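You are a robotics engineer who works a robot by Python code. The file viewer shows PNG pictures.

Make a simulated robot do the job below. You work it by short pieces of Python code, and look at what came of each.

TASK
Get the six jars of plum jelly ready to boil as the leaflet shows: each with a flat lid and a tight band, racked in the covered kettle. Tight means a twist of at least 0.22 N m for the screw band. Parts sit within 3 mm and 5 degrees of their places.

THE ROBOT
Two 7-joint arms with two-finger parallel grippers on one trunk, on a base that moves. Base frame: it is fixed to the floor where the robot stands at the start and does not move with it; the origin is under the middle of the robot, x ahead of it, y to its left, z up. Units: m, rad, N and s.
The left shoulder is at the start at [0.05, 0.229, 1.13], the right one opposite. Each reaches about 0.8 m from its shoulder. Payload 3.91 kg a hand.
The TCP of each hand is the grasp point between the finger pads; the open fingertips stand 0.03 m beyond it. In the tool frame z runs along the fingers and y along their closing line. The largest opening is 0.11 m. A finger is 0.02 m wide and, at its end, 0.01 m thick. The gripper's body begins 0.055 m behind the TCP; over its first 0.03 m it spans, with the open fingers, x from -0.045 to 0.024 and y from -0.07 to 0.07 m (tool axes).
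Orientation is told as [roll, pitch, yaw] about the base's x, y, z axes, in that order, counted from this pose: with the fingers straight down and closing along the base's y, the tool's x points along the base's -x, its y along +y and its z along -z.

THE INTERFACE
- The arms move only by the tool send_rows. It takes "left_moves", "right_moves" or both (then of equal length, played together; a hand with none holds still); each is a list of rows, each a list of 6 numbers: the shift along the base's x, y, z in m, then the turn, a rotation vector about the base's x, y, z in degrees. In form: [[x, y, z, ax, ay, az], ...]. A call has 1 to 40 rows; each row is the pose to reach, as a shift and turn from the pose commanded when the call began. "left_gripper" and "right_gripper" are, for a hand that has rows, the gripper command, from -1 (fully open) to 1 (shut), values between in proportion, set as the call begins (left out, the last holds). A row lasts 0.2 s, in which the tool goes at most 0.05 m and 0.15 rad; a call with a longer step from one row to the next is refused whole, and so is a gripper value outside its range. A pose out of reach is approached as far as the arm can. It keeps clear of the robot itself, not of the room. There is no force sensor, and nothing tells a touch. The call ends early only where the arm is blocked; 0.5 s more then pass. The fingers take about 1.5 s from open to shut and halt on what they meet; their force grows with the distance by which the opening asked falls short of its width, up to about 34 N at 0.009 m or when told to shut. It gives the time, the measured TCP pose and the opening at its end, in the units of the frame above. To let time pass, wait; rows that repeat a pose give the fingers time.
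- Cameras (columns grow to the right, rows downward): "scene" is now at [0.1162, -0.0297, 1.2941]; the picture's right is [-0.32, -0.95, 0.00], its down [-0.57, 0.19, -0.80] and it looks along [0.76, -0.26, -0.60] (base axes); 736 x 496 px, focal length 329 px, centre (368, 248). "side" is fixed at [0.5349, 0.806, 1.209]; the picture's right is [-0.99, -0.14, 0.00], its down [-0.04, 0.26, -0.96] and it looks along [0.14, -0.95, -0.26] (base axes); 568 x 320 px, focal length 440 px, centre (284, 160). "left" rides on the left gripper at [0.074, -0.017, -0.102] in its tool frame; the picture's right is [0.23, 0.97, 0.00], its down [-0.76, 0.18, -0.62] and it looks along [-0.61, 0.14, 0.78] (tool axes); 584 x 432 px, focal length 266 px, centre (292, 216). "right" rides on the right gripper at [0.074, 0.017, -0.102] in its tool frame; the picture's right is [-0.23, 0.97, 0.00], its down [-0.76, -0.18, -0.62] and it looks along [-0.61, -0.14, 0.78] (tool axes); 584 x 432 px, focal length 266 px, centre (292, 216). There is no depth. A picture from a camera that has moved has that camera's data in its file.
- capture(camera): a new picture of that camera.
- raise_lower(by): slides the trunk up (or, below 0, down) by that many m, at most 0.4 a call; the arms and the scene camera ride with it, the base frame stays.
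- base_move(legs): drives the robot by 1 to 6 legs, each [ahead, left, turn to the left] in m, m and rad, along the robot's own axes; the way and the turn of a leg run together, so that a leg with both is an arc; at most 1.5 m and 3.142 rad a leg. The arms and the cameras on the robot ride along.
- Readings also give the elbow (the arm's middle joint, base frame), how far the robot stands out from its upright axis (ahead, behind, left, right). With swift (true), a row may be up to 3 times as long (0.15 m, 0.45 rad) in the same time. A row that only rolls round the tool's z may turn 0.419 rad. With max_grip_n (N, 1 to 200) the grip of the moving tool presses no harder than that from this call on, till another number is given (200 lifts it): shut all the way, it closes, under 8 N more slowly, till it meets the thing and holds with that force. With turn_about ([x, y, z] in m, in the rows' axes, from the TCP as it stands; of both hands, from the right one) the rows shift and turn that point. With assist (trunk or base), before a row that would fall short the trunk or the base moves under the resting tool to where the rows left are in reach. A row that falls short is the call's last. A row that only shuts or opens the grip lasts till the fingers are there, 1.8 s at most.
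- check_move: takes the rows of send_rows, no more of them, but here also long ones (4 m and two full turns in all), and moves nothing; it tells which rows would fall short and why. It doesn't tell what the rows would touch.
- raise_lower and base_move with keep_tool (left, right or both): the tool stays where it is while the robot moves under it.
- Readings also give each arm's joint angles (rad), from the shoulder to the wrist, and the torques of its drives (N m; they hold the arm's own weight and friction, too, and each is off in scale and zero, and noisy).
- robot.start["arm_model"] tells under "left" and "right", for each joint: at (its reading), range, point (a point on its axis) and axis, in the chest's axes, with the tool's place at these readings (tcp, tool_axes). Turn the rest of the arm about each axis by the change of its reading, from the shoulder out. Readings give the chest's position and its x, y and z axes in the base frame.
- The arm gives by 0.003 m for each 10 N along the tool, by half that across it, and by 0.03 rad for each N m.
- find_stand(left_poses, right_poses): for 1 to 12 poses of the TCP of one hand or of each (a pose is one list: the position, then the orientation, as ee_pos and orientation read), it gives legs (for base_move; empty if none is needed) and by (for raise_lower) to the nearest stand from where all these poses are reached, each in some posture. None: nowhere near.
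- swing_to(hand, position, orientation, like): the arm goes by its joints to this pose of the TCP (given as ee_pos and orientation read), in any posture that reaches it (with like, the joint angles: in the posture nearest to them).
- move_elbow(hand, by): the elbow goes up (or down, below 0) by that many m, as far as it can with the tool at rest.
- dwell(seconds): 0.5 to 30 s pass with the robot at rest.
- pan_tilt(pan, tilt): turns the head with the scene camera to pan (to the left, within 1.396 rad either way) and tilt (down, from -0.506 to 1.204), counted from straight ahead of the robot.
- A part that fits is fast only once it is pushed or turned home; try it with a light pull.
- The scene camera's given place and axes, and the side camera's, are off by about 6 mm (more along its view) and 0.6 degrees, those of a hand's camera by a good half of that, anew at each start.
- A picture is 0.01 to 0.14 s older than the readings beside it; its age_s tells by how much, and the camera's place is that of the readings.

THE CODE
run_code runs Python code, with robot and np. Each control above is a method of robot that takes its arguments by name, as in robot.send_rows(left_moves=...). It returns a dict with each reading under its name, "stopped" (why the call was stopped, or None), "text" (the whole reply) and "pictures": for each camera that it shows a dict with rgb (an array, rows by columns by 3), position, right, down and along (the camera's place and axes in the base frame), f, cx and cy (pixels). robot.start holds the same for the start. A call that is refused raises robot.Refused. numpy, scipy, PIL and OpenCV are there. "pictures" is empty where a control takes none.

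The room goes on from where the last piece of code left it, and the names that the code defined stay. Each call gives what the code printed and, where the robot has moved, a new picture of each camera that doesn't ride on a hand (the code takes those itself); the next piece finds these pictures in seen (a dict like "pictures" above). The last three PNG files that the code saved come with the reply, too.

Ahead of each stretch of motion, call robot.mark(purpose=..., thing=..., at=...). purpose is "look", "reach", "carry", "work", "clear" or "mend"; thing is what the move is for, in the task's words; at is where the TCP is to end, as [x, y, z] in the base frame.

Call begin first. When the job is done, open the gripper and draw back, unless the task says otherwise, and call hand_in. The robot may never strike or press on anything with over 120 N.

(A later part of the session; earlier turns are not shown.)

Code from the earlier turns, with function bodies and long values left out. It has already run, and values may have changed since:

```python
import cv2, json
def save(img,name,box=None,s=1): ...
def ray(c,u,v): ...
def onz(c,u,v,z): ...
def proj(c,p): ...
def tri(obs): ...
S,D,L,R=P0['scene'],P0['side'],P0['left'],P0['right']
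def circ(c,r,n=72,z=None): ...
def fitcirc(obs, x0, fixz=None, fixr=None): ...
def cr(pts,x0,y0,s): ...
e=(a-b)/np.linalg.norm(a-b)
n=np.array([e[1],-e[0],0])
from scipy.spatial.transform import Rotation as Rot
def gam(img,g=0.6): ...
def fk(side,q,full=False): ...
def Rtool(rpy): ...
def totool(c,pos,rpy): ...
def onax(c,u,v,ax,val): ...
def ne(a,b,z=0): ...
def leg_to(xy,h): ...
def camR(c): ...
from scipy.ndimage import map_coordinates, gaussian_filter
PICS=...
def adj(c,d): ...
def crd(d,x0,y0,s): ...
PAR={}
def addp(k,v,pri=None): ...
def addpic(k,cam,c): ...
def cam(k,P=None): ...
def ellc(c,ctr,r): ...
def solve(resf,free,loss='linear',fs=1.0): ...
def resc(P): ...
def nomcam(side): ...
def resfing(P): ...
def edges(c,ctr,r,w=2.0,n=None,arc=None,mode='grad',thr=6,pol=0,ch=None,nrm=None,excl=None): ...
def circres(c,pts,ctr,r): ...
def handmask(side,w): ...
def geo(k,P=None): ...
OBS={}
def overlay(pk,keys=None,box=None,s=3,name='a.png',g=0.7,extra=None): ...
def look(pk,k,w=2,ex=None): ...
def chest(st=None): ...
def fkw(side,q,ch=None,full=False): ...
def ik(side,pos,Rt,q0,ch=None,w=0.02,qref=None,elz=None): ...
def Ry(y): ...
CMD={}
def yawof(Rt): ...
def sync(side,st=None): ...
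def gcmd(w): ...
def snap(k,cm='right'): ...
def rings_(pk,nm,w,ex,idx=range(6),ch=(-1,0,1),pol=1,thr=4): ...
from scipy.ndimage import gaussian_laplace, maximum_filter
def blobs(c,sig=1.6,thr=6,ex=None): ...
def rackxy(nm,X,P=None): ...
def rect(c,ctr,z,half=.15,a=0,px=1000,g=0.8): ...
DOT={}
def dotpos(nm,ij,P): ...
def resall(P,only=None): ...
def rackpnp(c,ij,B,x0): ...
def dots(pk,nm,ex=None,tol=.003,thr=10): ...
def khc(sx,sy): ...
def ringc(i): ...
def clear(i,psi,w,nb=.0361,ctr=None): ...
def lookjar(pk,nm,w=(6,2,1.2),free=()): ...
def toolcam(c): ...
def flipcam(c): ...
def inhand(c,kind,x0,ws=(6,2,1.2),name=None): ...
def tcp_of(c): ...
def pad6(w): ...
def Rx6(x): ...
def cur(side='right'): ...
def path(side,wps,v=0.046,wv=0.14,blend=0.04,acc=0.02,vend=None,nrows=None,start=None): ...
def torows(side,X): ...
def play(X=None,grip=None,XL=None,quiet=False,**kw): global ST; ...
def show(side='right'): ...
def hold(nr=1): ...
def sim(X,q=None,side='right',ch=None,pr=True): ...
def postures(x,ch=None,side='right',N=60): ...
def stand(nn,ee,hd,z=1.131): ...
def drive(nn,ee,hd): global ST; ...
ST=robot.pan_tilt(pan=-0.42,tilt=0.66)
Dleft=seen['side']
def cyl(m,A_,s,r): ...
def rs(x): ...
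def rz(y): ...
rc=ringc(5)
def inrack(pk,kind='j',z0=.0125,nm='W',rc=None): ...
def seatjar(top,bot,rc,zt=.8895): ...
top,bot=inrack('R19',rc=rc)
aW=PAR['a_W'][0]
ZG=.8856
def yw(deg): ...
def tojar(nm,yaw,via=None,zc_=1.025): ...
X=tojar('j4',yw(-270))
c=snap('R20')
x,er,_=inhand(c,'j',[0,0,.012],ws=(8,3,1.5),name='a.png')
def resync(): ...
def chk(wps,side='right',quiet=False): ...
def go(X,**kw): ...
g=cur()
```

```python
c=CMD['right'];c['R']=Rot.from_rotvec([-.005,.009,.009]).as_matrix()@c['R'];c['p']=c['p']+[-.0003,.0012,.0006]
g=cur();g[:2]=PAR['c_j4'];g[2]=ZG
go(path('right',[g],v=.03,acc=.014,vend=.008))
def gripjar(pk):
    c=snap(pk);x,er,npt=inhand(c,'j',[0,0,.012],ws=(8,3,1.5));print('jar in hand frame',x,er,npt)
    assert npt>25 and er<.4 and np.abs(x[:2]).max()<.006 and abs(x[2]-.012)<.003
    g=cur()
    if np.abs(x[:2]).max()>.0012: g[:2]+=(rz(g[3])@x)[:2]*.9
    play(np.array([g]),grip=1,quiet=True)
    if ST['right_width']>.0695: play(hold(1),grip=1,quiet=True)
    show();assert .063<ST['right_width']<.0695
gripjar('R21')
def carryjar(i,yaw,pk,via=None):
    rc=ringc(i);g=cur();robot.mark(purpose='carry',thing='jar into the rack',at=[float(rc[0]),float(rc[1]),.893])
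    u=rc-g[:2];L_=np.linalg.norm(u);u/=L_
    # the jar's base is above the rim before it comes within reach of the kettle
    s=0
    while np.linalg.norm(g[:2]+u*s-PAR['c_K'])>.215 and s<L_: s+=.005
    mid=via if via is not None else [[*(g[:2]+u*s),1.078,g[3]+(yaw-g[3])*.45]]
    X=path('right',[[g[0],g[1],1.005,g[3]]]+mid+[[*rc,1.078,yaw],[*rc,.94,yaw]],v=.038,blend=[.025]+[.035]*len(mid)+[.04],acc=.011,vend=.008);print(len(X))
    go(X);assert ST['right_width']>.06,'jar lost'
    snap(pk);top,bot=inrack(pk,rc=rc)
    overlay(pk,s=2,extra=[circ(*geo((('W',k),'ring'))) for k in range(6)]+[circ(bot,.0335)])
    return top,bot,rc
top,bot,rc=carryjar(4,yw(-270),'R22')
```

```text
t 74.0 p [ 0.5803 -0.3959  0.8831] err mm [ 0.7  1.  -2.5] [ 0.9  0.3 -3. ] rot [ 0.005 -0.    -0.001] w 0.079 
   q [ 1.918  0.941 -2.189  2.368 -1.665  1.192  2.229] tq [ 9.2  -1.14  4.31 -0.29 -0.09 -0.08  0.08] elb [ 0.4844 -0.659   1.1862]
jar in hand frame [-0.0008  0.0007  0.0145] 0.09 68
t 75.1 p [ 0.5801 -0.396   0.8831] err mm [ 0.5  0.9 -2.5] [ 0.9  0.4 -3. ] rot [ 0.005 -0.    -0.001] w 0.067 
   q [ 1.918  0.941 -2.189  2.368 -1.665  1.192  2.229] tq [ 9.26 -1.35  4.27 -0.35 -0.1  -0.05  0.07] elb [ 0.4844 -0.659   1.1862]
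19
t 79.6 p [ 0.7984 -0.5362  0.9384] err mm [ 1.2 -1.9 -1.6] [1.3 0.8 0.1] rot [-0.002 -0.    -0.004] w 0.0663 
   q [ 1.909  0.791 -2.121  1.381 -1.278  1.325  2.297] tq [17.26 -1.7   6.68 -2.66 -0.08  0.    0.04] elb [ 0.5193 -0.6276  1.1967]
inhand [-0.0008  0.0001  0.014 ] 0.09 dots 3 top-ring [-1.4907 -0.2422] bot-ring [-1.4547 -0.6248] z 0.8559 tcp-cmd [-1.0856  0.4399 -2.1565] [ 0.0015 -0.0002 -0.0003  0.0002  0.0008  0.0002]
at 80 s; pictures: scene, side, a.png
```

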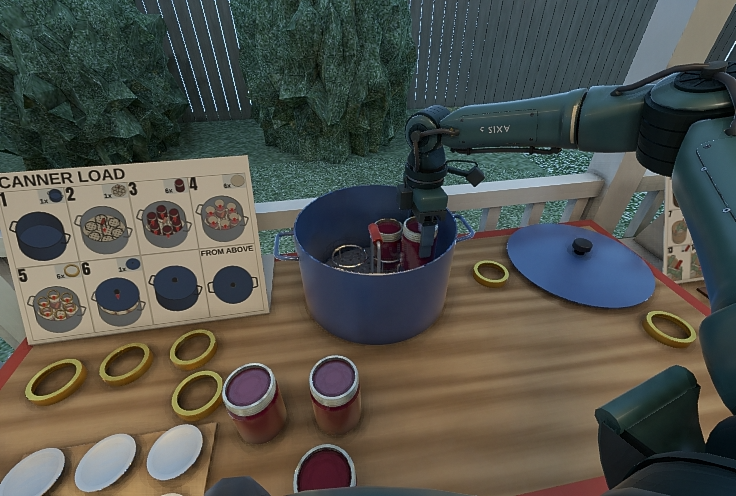

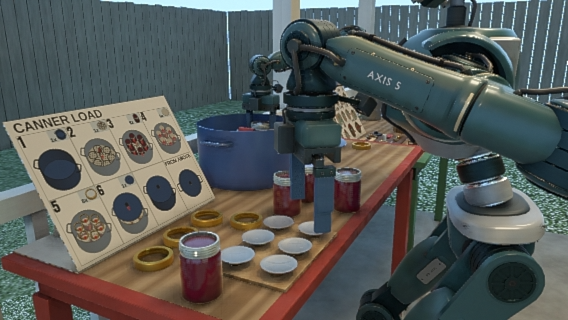

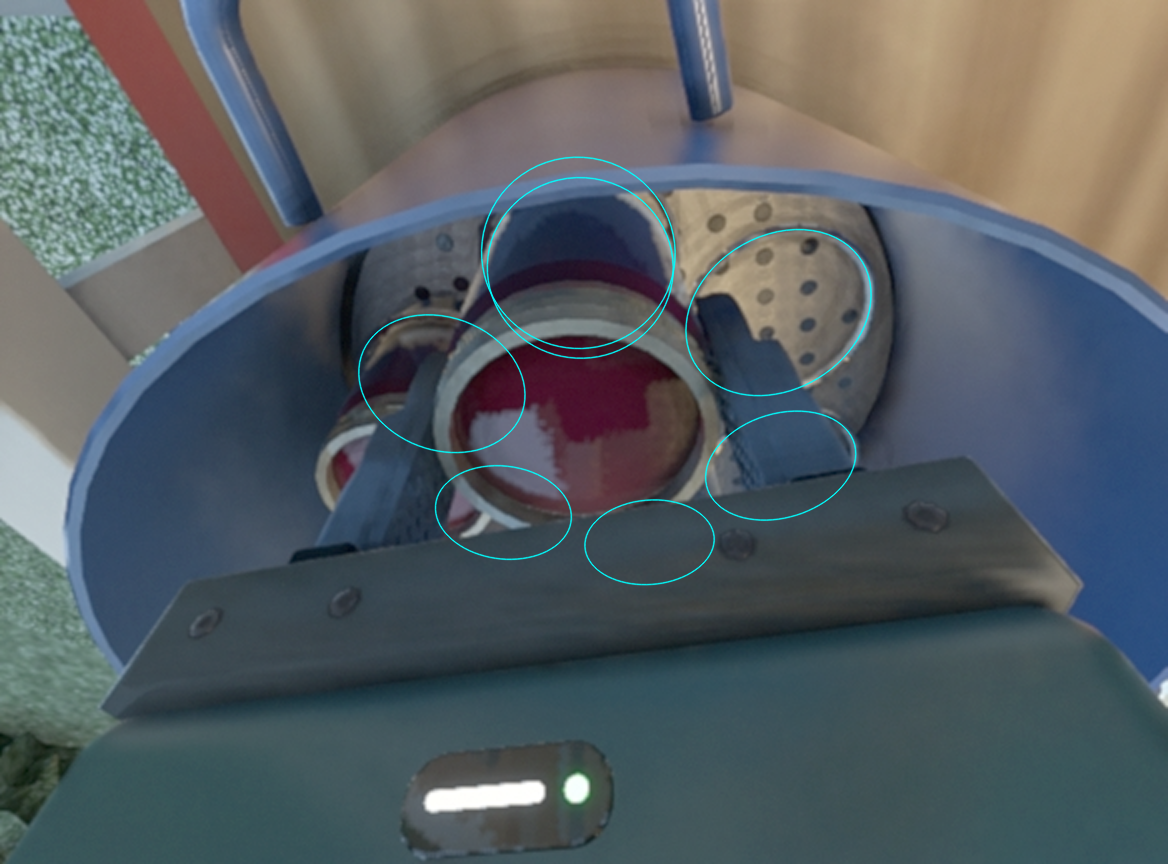

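```python
CMD['right']['p']=CMD['right']['p']+[0,0,-.0015]
def dots(pk,nm,ex=None,tol=.003,thr=4):
    c=cam(pk);ctr=PAR['c_'+nm];a=PAR['a_'+nm][0];z=PAR['z_'+nm][0];px=601;half=.15
    im=np.log(rect(c,ctr,z,half,a,px,1.0).astype(float).mean(2)+10)*100;sg=.0026/.0005
    Lp=gaussian_laplace(im,sg)*sg**2;out=[];ijs=[];p=PAR['pitch'][0];w=int(tol/.0005)
    th=np.arange(16)*np.pi/8;Am=np.stack([np.ones(16),np.cos(th),np.sin(th)],1)
    for i in range(-6,7):
        for j in range(-6,7):
            if np.hypot(i,j)>6.1: continue
            v=int(round(300-i*p/.0005));u=int(round(300-j*p/.0005));W=Lp[v-w:v+w+1,u-w:u+w+1];k=np.unravel_index(W.argmax(),W.shape)
            if min(k)==0 or max(k)==2*w or W.max()<thr: continue
            v+=k[0]-w;u+=k[1]-w;q=Lp[v-1:v+2,u-1:u+2]
            Hs=np.array([[q[1,2]-2*q[1,1]+q[1,0],(q[2,2]-q[2,0]-q[0,2]+q[0,0])/4],[0,q[2,1]-2*q[1,1]+q[0,1]]]);Hs[1,0]=Hs[0,1]
            ring=map_coordinates(im,[v+12*np.sin(th),u+12*np.cos(th)],order=1);co=np.linalg.lstsq(Am,ring,rcond=None)[0];dep=co[0]-im[v,u]
            if dep<12 or (ring-Am@co).std()>0.16*dep or np.hypot(*co[1:])>.45*dep: continue
            d=-np.linalg.solve(Hs,[(q[1,2]-q[1,0])/2,(q[2,1]-q[0,1])/2])
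            gx=(300-v-d[1])*.0005;gy=(300-u-d[0])*.0005
            b=proj(c,np.array([ctr[0]+gx*np.cos(a)-gy*np.sin(a),ctr[1]+gx*np.sin(a)+gy*np.cos(a),z]))
            H_,W_=c['rgb'].shape[:2]
            if not(5<b[0]<W_-5 and 8<b[1]<H_-5) or (ex is not None and ex[int(b[1]),int(b[0])]): continue
            out.append(b);ijs.append((i,j))
    DOT[(pk,nm)]=(np.array(ijs,float).reshape(-1,2),np.array(out).reshape(-1,2),.25*max(1,np.sqrt(len(out)/12)));return len(out)
def rim(pk):
    c=cam(pk);ex=handmask('right',PICS[pk][1]['w']);k=PAR['c_K'];z=PAR['z_K'][0]
    far=np.hypot(*(c['position'][:2]-k))<.14
    pts=edges(c,[*k,z],PAR['r_Ki'][0],3,n=240,excl=ex,thr=3,pol=1 if far else 0);OBS[(pk,('K','Ki'))]=(pts,.5*max(1,np.sqrt(len(pts)/8)));return len(pts)
for pk,i in(('R18',5),('R22',4)):
    top,bot=inrack(pk,rc=ringc(i));print(rim(pk))
sd,rr=solve(resall,[k for k in PAR if k[0]!='c' or k in('c_K','c_W','c_T','c_U','c_V') or True],loss='c')
for k in ['c_K','z_K','r_Ki','c_W','z_W','a_W','m_right']:print(k,PAR[k],sd[k])
rc=ringc(4);top,bot=inrack('R22',rc=rc);overlay('R22',s=2)
```

```text
inhand [-0.0002  0.0003  0.0123] 0.13 dots 12 top-ring [ 0.1852 -0.8642] bot-ring [ 0.2093 -1.4137] z 0.8528 tcp-cmd [84.4915 16.6342 -1.9648] [-0.0006 -0.0008  0.0003  0.0005 -0.0006  0.0003]
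58
inhand [-0.0008  0.0001  0.014 ] 0.09 dots 9 top-ring [-1.3423 -0.6306] bot-ring [-1.2929 -1.0235] z 0.8566 tcp-cmd [-0.9354  0.0501  0.0482] [ 0.0011  0.0001 -0.001   0.0002  0.0008 -0.0001]
62
code13:43: RuntimeWarning: invalid value encountered in sqrt
  PAR.update(un(s.x));sd=np.sqrt(np.diag(np.linalg.pinv(s.jac.T@s.jac)))
c_K [ 0.8265 -0.4533] [0.0004 0.0004]
z_K [0.9689] [0.0014]
r_Ki [0.1426] [0.0002]
c_W [ 0.8245 -0.4527] [0.0004 0.0004]
z_W [0.8075] [0.0014]
a_W [-0.3213] [0.0014]
m_right [ 0.0016  0.0011 -0.0025  0.0067 -0.0024  0.0021] [0.0002 0.0008 0.0011 0.001  0.0009 0.0008]
inhand [-0.0009  0.0001  0.0142] 0.1 dots 8 top-ring [-1.3076 -0.7104] bot-ring [-1.277  -1.0842] z 0.8567 tcp-cmd [-0.7347  0.0948  0.0635] [ 0.001   0.0002 -0.0009  0.0001  0.0007  0.0005]
at 80 s; pictures: a.png
```

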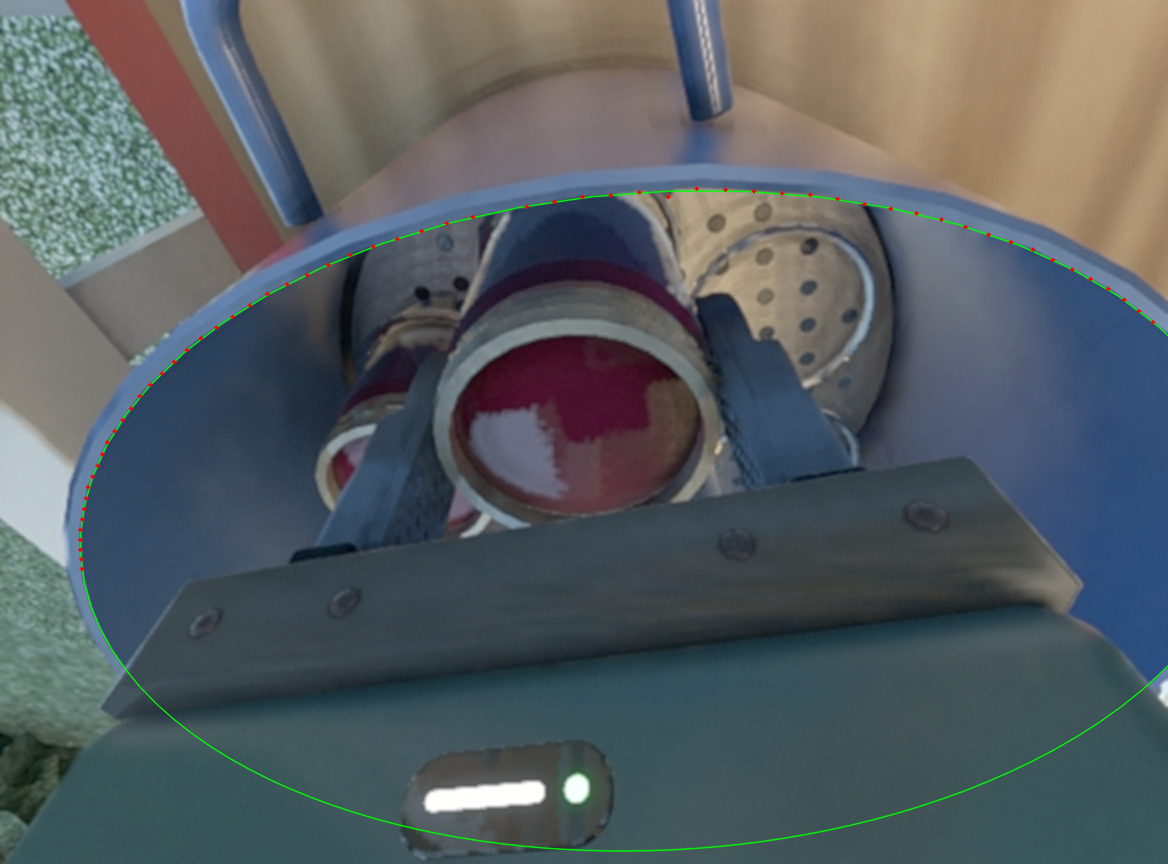

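```python
def seatjar(top,bot,rc):
    g=cur();g[:2]+=rc-(top[:2]+bot[:2])/2;g1=g.copy();g1[2]-=.008;g[2]+=.906-top[2]-.0013
    go(path('right',[g1,g],v=.014,acc=.008,vend=.004,blend=.002))
    assert abs(ST['right_ee_pos'][2]-g[2])<.005,'not seated'
    robot.mark(purpose='clear',thing='jar in the rack',at=[float(g[0]),float(g[1]),1.02])
    play(hold(1),grip=gcmd(.076),quiet=True)
seatjar(top,bot,rc)
X=tojar('j3',yw(-215));sim(X)
go(X,grip=gcmd(.078))
gripjar('R23')
top,bot,rc=carryjar(1,yw(-270),'R24')
```

```text
t 81.3 p [ 0.7979 -0.5333  0.8919] err mm [-0.6  0.1  1.4] [ 0.2 -0.1  2.1] rot [-0.001 -0.002 -0.004] w 0.0663 
   q [ 1.827  0.771 -2.155  1.363 -1.297  1.22   2.299] tq [16.29 -0.84  5.88 -2.14 -0.21  0.03  0.08] elb [ 0.5281 -0.6282  1.1807]
17
every row is in reach
q [ 1.8728  0.4457 -2.0802  2.1119 -1.5174  1.1138  2.4288] err 0.0 min elbow z 1.182 elb [ 0.584  -0.5446  1.207 ]
t 86.3 p [ 0.6234 -0.275   0.8852] err mm [-0.7  2.1 -0.4] [-1.4  0.5 -0.8] rot [ 0.002 -0.003 -0.005] w 0.0777 
   q [ 1.883  0.44  -2.093  2.119 -1.52   1.098  2.443] tq [11.51  0.42  4.61 -1.37 -0.18 -0.12  0.02] elb [ 0.5845 -0.542   1.2102]
jar in hand frame [-0.0016 -0.0008  0.0132] 0.11 72
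t 87.2 p [ 0.6243 -0.2775  0.8855] err mm [-1.2  0.3 -0.1] [-1.2 -0.1 -1. ] rot [ 0.001 -0.002 -0.006] w 0.0674 
   q [ 1.881  0.443 -2.093  2.112 -1.515  1.101  2.433] tq [12.24  0.2   4.92 -1.28 -0.08 -0.02  0.01] elb [ 0.5837 -0.5442  1.2105]
18
t 91.4 p [ 0.8502 -0.3708  0.938 ] err mm [-1.5  0.3 -2. ] [-0.3  0.5 -0.9] rot [-0.004  0.     0.004] w 0.0674 
   q [ 1.836  0.354 -2.075  1.155 -1.169  1.316  2.487] tq [19.63  0.6   5.88 -3.28 -0.04  0.03  0.02] elb [ 0.5979 -0.5202  1.1962]
inhand [-0.0001  0.0001  0.0132] 0.07 dots 28 top-ring [-2.271   0.4224] bot-ring [-2.3124 -0.1082] z 0.8555 tcp-cmd [-2.1913  0.414  -1.7024] [-0.0007  0.     -0.0007  0.0002  0.0005 -0.0013]
at 91 s; pictures: scene, side, a.png
```

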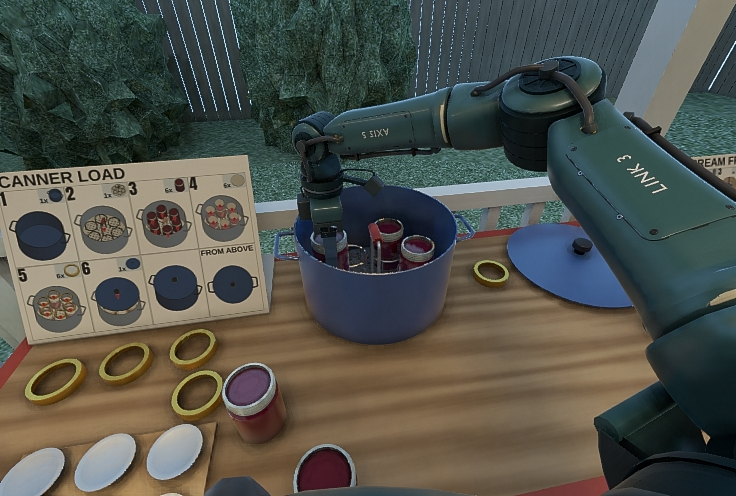

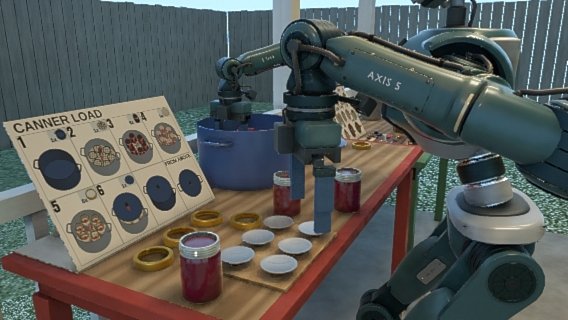

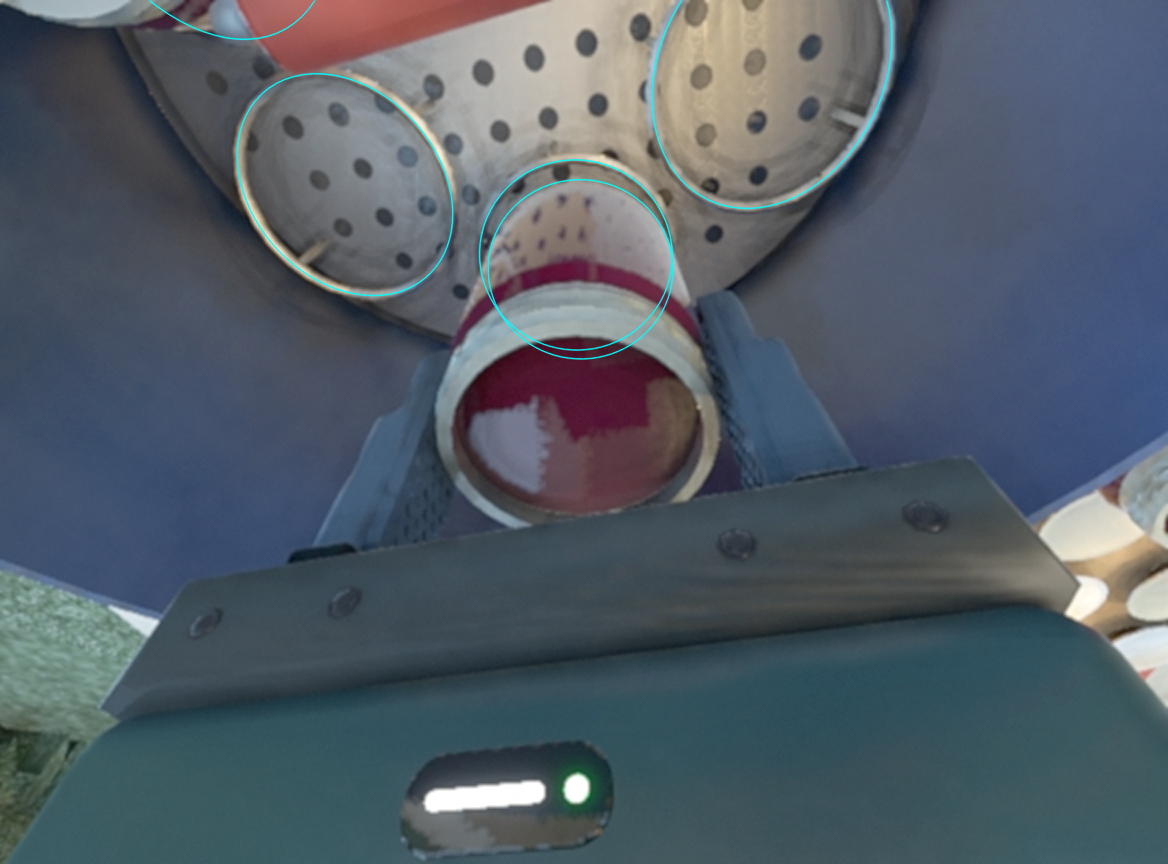

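```python
seatjar(top,bot,rc)
X=tojar('j2',yw(-195));sim(X)
go(X,grip=gcmd(.078))
gripjar('R25')
top,bot,rc=carryjar(2,yw(-210),'R26')
```

```text
t 92.9 p [ 0.8558 -0.3711  0.8936] err mm [1.8 0.2 0.4] [1.3 1.3 0.9] rot [-0.003  0.002  0.005] w 0.0674 
   q [ 1.752  0.332 -2.093  1.117 -1.201  1.246  2.48 ] tq [18.96  0.16  5.48 -2.82 -0.12 -0.15  0.09] elb [ 0.6067 -0.5141  1.1708]
19
every row is in reach
q [ 1.8026  0.1224 -1.9822  1.7669 -1.4032  1.1583  2.0575] err 0.0 min elbow z 1.177 elb [ 0.6197 -0.4491  1.1928]
t 97.8 p [ 0.6658 -0.1746  0.8861] err mm [-0.3  1.4  0.5] [0.6 1.6 0.2] rot [-0.003 -0.001  0.002] w 0.078 
   q [ 1.815  0.112 -1.993  1.761 -1.389  1.148  2.053] tq [13.71  1.66  5.47 -1.53 -0.05 -0.02  0.07] elb [ 0.6183 -0.4458  1.1948]
jar in hand frame [-0.0013  0.0007  0.0138] 0.09 70
t 98.7 p [ 0.6665 -0.176   0.8858] err mm [-0.2  1.2  0.2] [ 0.6  1.3 -0.2] rot [-0.003 -0.001  0.002] w 0.0668 
   q [ 1.815  0.115 -1.995  1.761 -1.389  1.148  2.049] tq [13.22  1.07  5.32 -2.04  0.    0.09 -0.01] elb [ 0.62   -0.4504  1.195 ]
17
t 103.1 p [ 0.7662 -0.3887  0.9392] err mm [-1.3 -0.3 -0.8] [0.2 0.2 0.8] rot [ 0.007 -0.    -0.   ] w 0.0668 
   q [ 1.876  0.627 -1.995  1.625 -1.326  1.319  1.674] tq [16.65 -0.2   7.09 -2.54 -0.01  0.02  0.04] elb [ 0.5544 -0.5935  1.2011]
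inhand [-0.0001  0.0002  0.0135] 0.12 dots 16 top-ring [-0.6987 -0.1715] bot-ring [-0.6438  0.2252] z 0.8574 tcp-cmd [-0.5499  0.0789 -0.026 ] [-0.0007 -0.0008  0.0003  0.0002 -0.0007  0.0004]
at 103 s; pictures: scene, side, a.png
```

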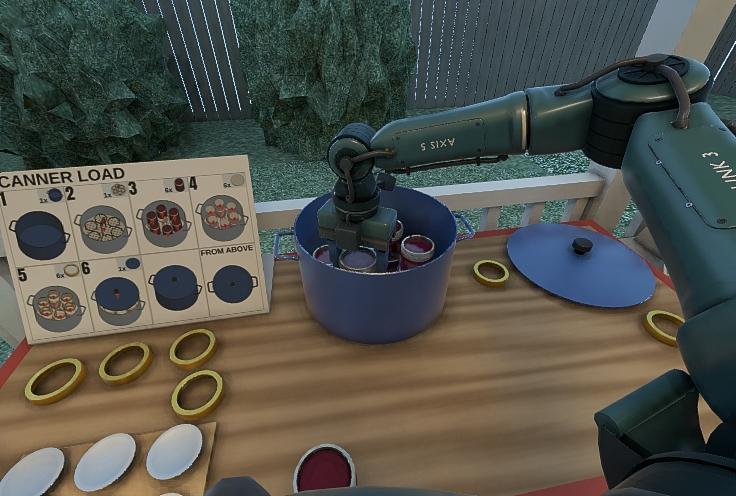

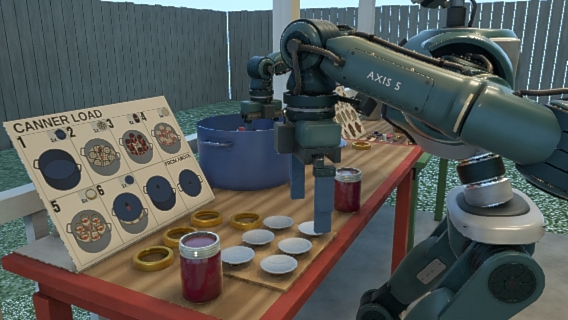

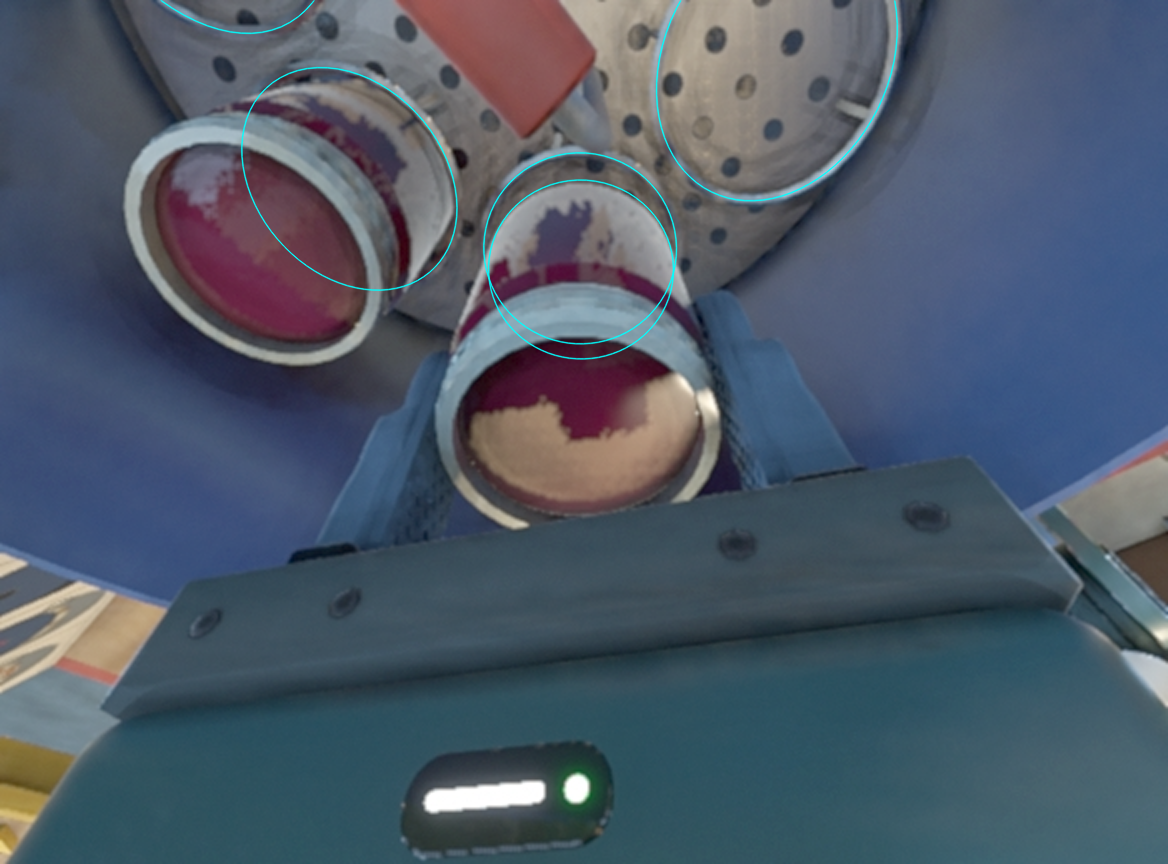

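```python
addp('z_Q',.906)
def lookQ(pk,i,ws=(5,2,1.2),fit=True):
    nm='Q%d'%i;ex=handmask('right',PICS[pk][1]['w']) if PICS[pk][0]=='right' else None
    if 'c_'+nm not in PAR: addp('c_'+nm,ringc(i))
    for w in ws:
        look(pk,(nm,'ji'),w,ex)
        if w<=2: look(pk,(nm,'j'),w,ex)
        if fit: solve(lambda P:resall(P,[pk]),['c_'+nm],loss='c')
    print(nm,'off ring mm',(PAR['c_'+nm]-ringc(i))*1e3,len(OBS[(pk,(nm,'ji'))][0]))
lookQ('R26',1);solve(lambda P:resall(P,['R26']),['c_Q1','z_Q'],loss='c');print(PAR['z_Q'],(PAR['c_Q1']-ringc(1))*1e3)
def seatjar(top,bot,rc):
    g=cur();g[:2]+=(rc-(top[:2]+bot[:2])/2)*.55;g1=g.copy();g1[2]-=.008;g[2]+=.906-top[2]-.0018
    go(path('right',[g1,g],v=.014,acc=.008,vend=.004,blend=.002))
    assert abs(ST['right_ee_pos'][2]-g[2])<.006,'not seated'
    robot.mark(purpose='clear',thing='jar in the rack',at=[float(g[0]),float(g[1]),1.02])
    play(hold(1),grip=gcmd(.076),quiet=True)
seatjar(top,bot,rc)
X=tojar('jF',yw(-150));sim(X)
go(X,grip=gcmd(.078))
gripjar('R27')
top,bot,rc=carryjar(3,yw(-150),'R28')
```

```text
Q1 off ring mm [1.3607 0.9224] 100
[0.9062] [1.2911 0.7978]
t 104.8 p [ 0.7685 -0.3875  0.8929] err mm [0.7 0.9 2.1] [0.2 2.  3.4] rot [-0.001 -0.002 -0.003] w 0.0668 
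   q [ 1.791  0.607 -2.026  1.613 -1.396  1.239  1.695] tq [15.42 -0.9   5.76 -1.2   0.14 -0.05  0.08] elb [ 0.5635 -0.5859  1.1785]
18
every row is in reach
q [ 1.8243  0.2349 -1.974   2.3273 -1.6217  1.1544  1.7637] err 0.0 min elbow z 1.18 elb [ 0.6112 -0.483   1.1978]
t 109.2 p [ 0.5243 -0.2211  0.8872] err mm [0.  1.3 1.6] [-0.2  1.5  1.7] rot [-0.002 -0.    -0.003] w 0.0778 
   q [ 1.848  0.222 -1.983  2.327 -1.609  1.134  1.772] tq [10.27  0.54  4.31 -0.69 -0.14 -0.08  0.1 ] elb [ 0.6086 -0.4787  1.2035]
jar in hand frame [-0.0011  0.0017  0.012 ] 0.11 72
t 110.1 p [ 0.5238 -0.2227  0.887 ] err mm [-1.7  1.   1.4] [-0.9  1.6  1.3] rot [-0.     0.001 -0.003] w 0.0674 
   q [ 1.847  0.229 -1.986  2.328 -1.607  1.134  1.763] tq [10.39  1.01  3.49 -1.27 -0.42  0.28  0.05] elb [ 0.61   -0.4791  1.207 ]
20
t 114.6 p [ 0.739  -0.4698  0.939 ] err mm [-1.3  0.2 -1. ] [-1.3 -0.4 -1.7] rot [-0.     0.001 -0.003] w 0.0674 
   q [ 1.796  0.899 -1.868  1.733 -1.452  1.431  0.518] tq [14.22 -1.41  7.31 -1.73 -0.17 -0.18  0.02] elb [ 0.5014 -0.649   1.1665]
inhand [-0.0009  0.0002  0.0119] 0.13 dots 9 top-ring [-0.3561  0.8339] bot-ring [-0.1452  0.7582] z 0.8548 tcp-cmd [-1.2053  0.8501 -1.1105] [ 0.0003 -0.0008 -0.0006  0.0006  0.0005 -0.0004]
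at 115 s; pictures: scene, side, a.png
```

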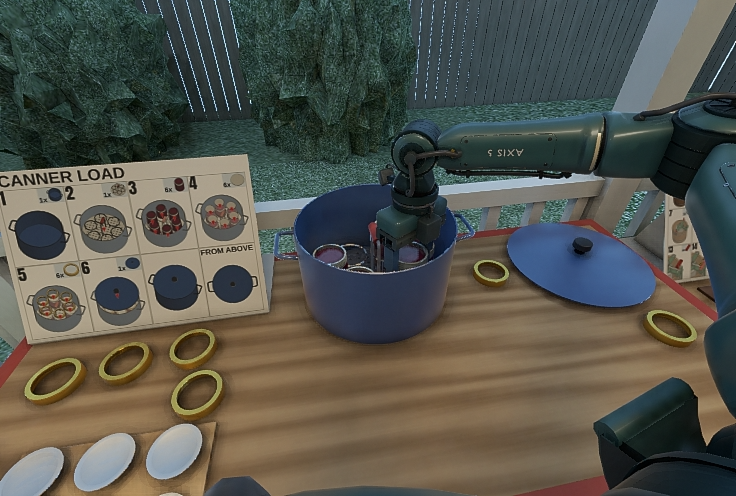

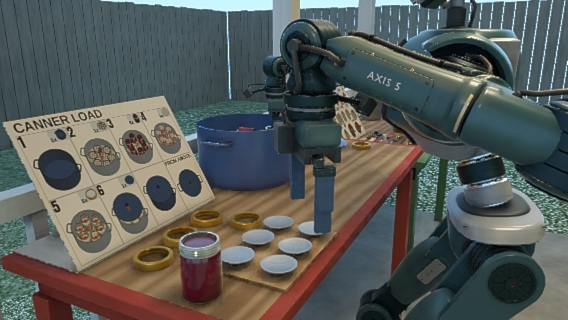

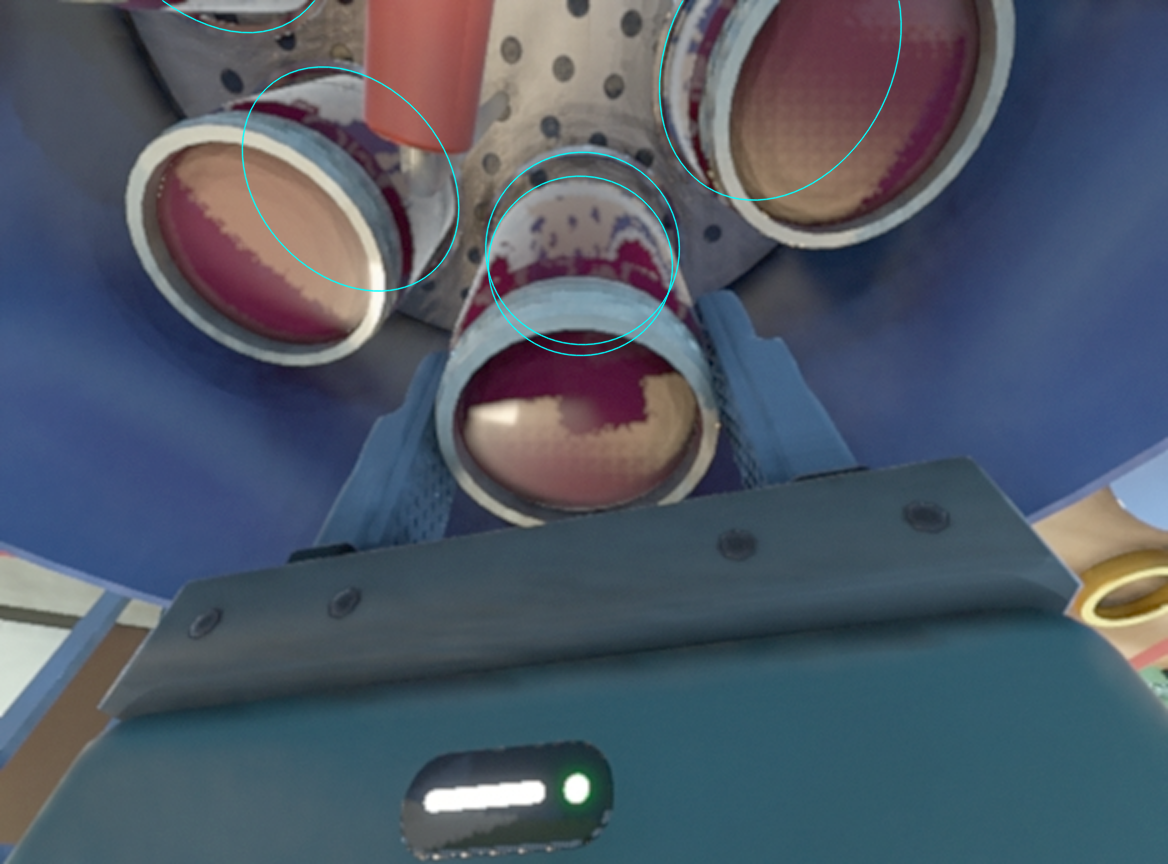

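```python
lookQ('R28',2);lookQ('R28',4)
seatjar(top,bot,rc)
g=cur();go(path('right',[[g[0],g[1],1.01,g[3]],[g[0]-.02,g[1]+.01,1.05,g[3]-.1]],blend=.02,acc=.016))
snap('R29')
cj=PAR['c_jL'];robot.mark(purpose='reach',thing='jar of plum jelly (far left)',at=[float(cj[0]),float(cj[1]),ZG])
drive(.295,.035,45)
ST=robot.pan_tilt(pan=-0.72,tilt=0.72)
ex=handmask('right',PICS['R29'][1]['w']);print(dots('R29','W',ex),rim('R29'))
overlay('R29',s=2,extra=[circ([*ringc(i),.906],.0278) for i in range(1,6)])
```

```text
Q2 off ring mm [-0.0983  1.1982] 110
Q4 off ring mm [-0.0761  1.698 ] 73
t 116.7 p [ 0.7416 -0.4705  0.894 ] err mm [ 1.1 -0.1  0.6] [-0.9 -0.6  1.3] rot [-0.002 -0.    -0.003] w 0.0674 
   q [ 1.71   0.885 -1.906  1.717 -1.517  1.333  0.524] tq [12.9  -0.88  6.22 -1.49 -0.21 -0.27  0.06] elb [ 0.5072 -0.649   1.1532]
t 119.1 p [ 0.721  -0.4604  1.0518] err mm [0.5 0.  1.8] [-0.3 -0.2  2.3] rot [ 0.004 -0.003 -0.   ] w 0.0763 
   q [ 1.986  0.906 -1.766  1.756 -1.295  1.651  0.648] tq [11.94 -2.32  5.7  -2.26 -0.03 -0.06  0.05] elb [ 0.4888 -0.6503  1.2103]
stopped in leg 1: the robot was blocked (the scanner: something stands in the base's way); the commanded pose is now the measured one [0.2919, -0.1193, 0.165] n,e 0.319 -0.022 1.1293
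t 123.9 p [ 0.7853 -0.2944  1.0512] err mm [-0.5  0.9  3.2] [-0.  -0.9  1. ] rot [ 0.007 -0.001  0.001] w 0.0763 
   q [ 1.984  0.906 -1.768  1.754 -1.295  1.651  0.644] tq [12.11 -1.99  5.73 -2.07 -0.08 -0.07  0.07] elb [ 0.6088 -0.5355  1.209 ]
6 92
at 125 s; pictures: scene, side, a.png
```

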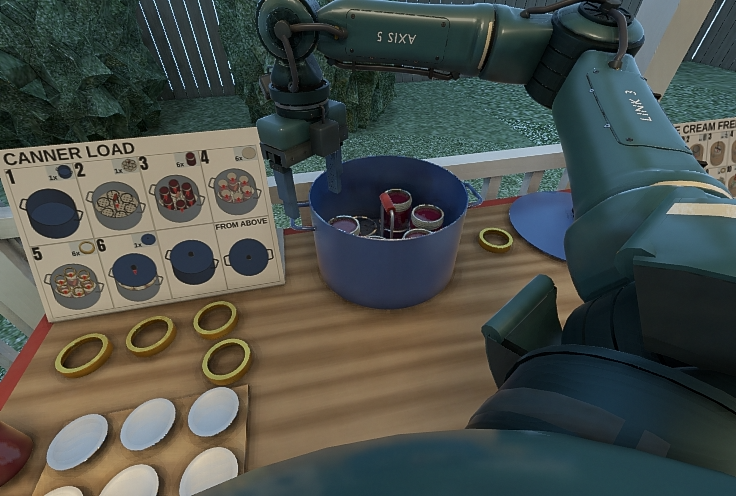

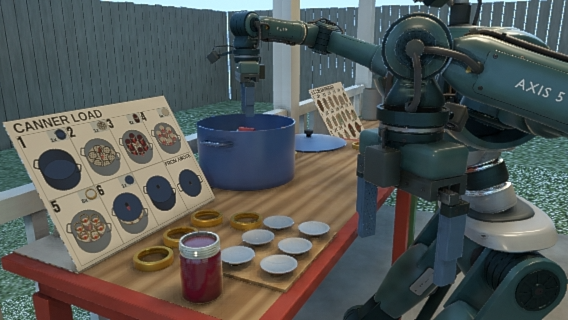

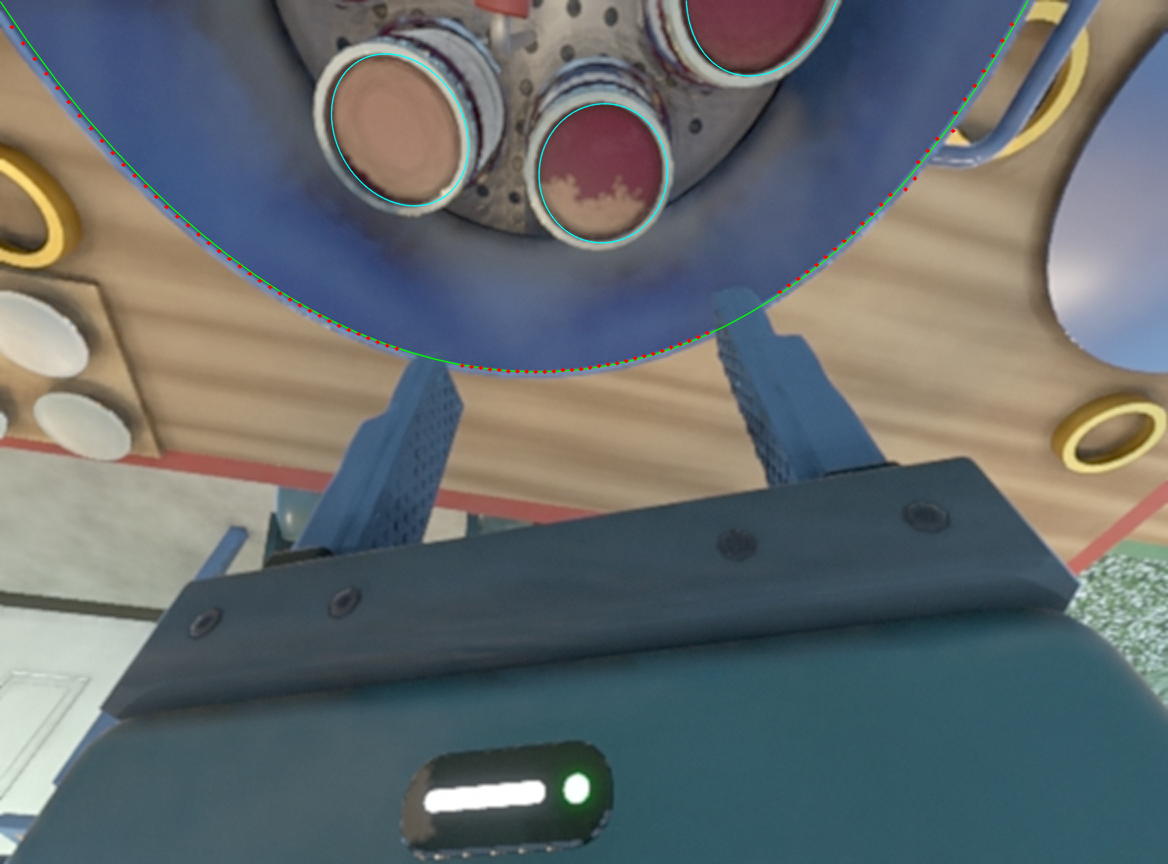

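```python
print(ST['text'])
sd_=seen['side']['rgb'].astype(float);d0=D['rgb'].astype(float)
for nm,b in dict(leaflet=(10,100,190,260),tablecorner=(0,250,120,320),kettle=(200,140,270,190)).items():
    print(nm,cv2.phaseCorrelate(d0[b[1]:b[3],b[0]:b[2]].mean(2),sd_[b[1]:b[3],b[0]:b[2]].mean(2))[0])
save(gam(Dleft['rgb'],.55),'a.png',(320,130,568,320),5)
l=robot.capture(camera='left')['pictures']['left'];save(gam(l['rgb'],.7),'b.png',s=2)
```

```text
t: 125.1
left_ee_pos: [0.4693, 0.3632, 1.0099]
left_orientation: [-0.002, -0.004, 0.619]
left_width: 0.11
left_joint angles: [1.908, 1.887, -1.573, 2.225, 1.682, -1.883, 0.812]
left_joint torques: [1.71, -4.1, 6.25, -0.8, 0.06, -0.1, 0.12]
left_elbow: [0.1875, 0.3988, 1.1035]
right_ee_pos: [0.7853, -0.2944, 1.0512]
right_orientation: [-0.006, 0.003, -2.786]
right_width: 0.0763
right_joint angles: [1.984, 0.906, -1.768, 1.754, -1.295, 1.651, 0.644]
right_joint torques: [12.24, -2.04, 5.89, -2.11, -0.06, -0.07, 0.07]
right_elbow: [0.6088, -0.5355, 1.209]
trunk travel left (down, up): [-0.35, 0.153]
robot x, y, heading: [0.2919, -0.1193, 0.165]
stands out: [0.557, 0.295, 0.586, 0.528]
chest position: [0.2952, -0.1229, 1.1293]
chest axes: [[0.9864, 0.1646, 0.0], [-0.1646, 0.9864, 0.0], [0.0, 0.0, 1.0]]
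head pan, tilt: [-0.719, 0.723]
leaflet (0.0018205024250619317, -0.011457559305455334)
tablecorner (-0.016191870108478668, 1.8558462286932809e-06)
kettle (-0.004141924458849644, -0.07259457672705594)
at 125 s; pictures: a.png, b.png
```

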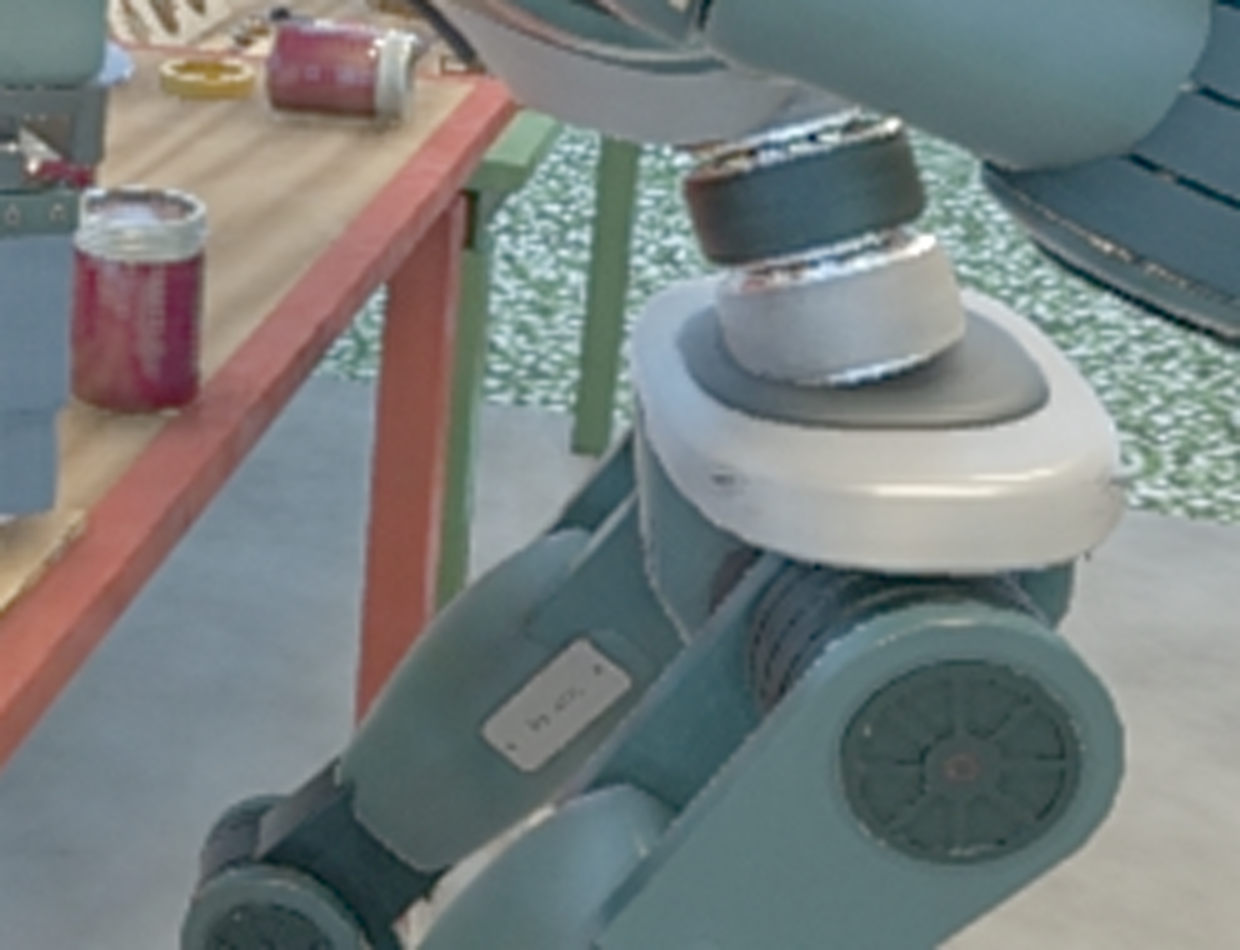

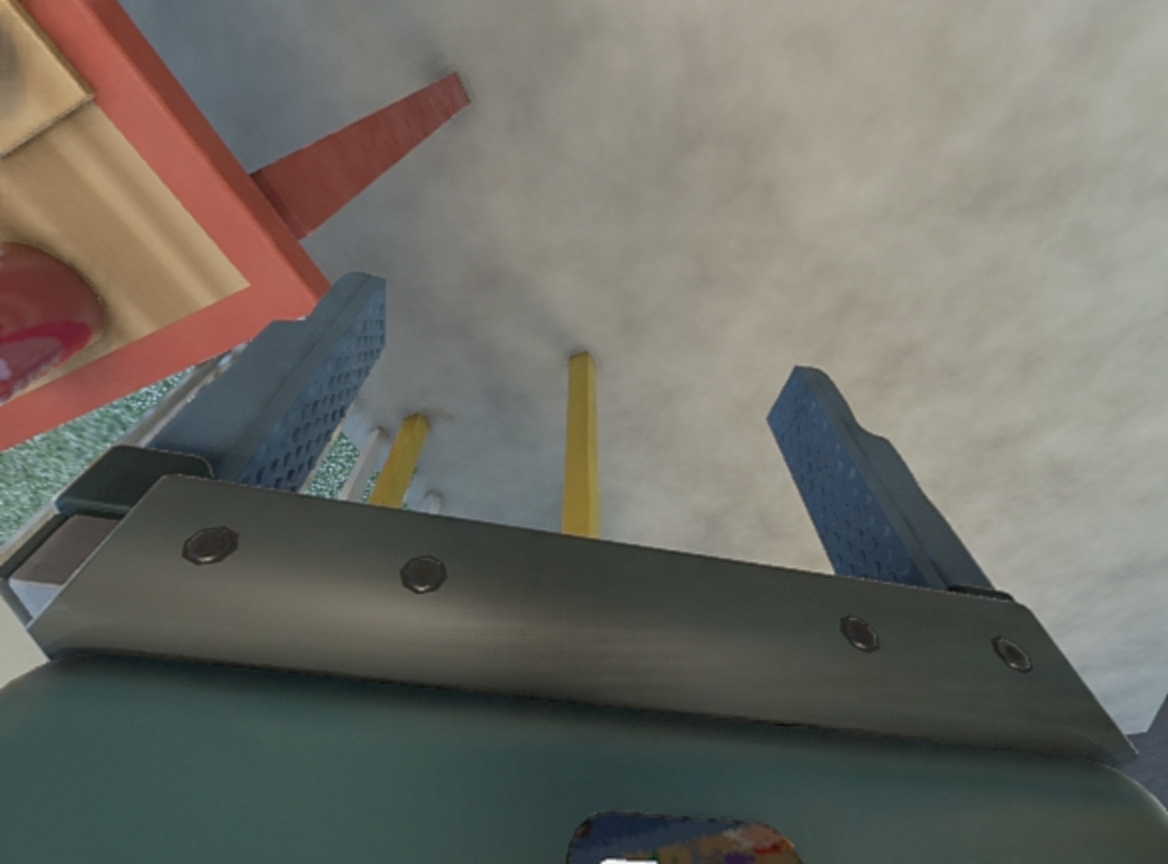

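```python
c=CMD['right'];c['R']=Rot.from_rotvec([.005,-.002,0]).as_matrix()@c['R'];c['p']=c['p']+[0,0,.002]
drive(.248,-.018,60)
ST=robot.pan_tilt(pan=-0.85,tilt=0.70)
sh=chest()[0]+chest()[1]@[.05,-.229,0];print('shoulder',sh@n,sh@e,[round(np.linalg.norm(PAR['c_'+k]-sh[:2]),3) for k in('jL','b1','b5','lC','lF')],[round(np.linalg.norm(ringc(k)-sh[:2]),3) for k in range(6)])
snap('R30');overlay('R30',s=2,extra=[circ(*geo(k)) for k in('jL','lA','lB','lC','lD','lE','lF','b1','b2','b3','b4')])
```

```text
None [0.2319, -0.1011, 0.721] n,e 0.251 -0.02 1.1297
t 127.2 p [0.7408 0.0104 1.0504] err mm [ 1.5 -1.1  0. ] [ 0.8 -0.8 -1. ] rot [0.004 0.002 0.   ] w 0.0763 
   q [ 1.984  0.906 -1.768  1.754 -1.297  1.651  0.646] tq [12.   -1.7   5.92 -1.84 -0.04 -0.17  0.03] elb [ 0.7159 -0.2871  1.2097]
shoulder 0.4730521741721965 -0.09233391206701895 [np.float64(0.545), np.float64(0.574), np.float64(0.555), np.float64(0.259), np.float64(0.305)] [np.float64(0.528), np.float64(0.453), np.float64(0.379), np.float64(0.396), np.float64(0.48), np.float64(0.54)]
at 128 s; pictures: scene, side, a.png
```

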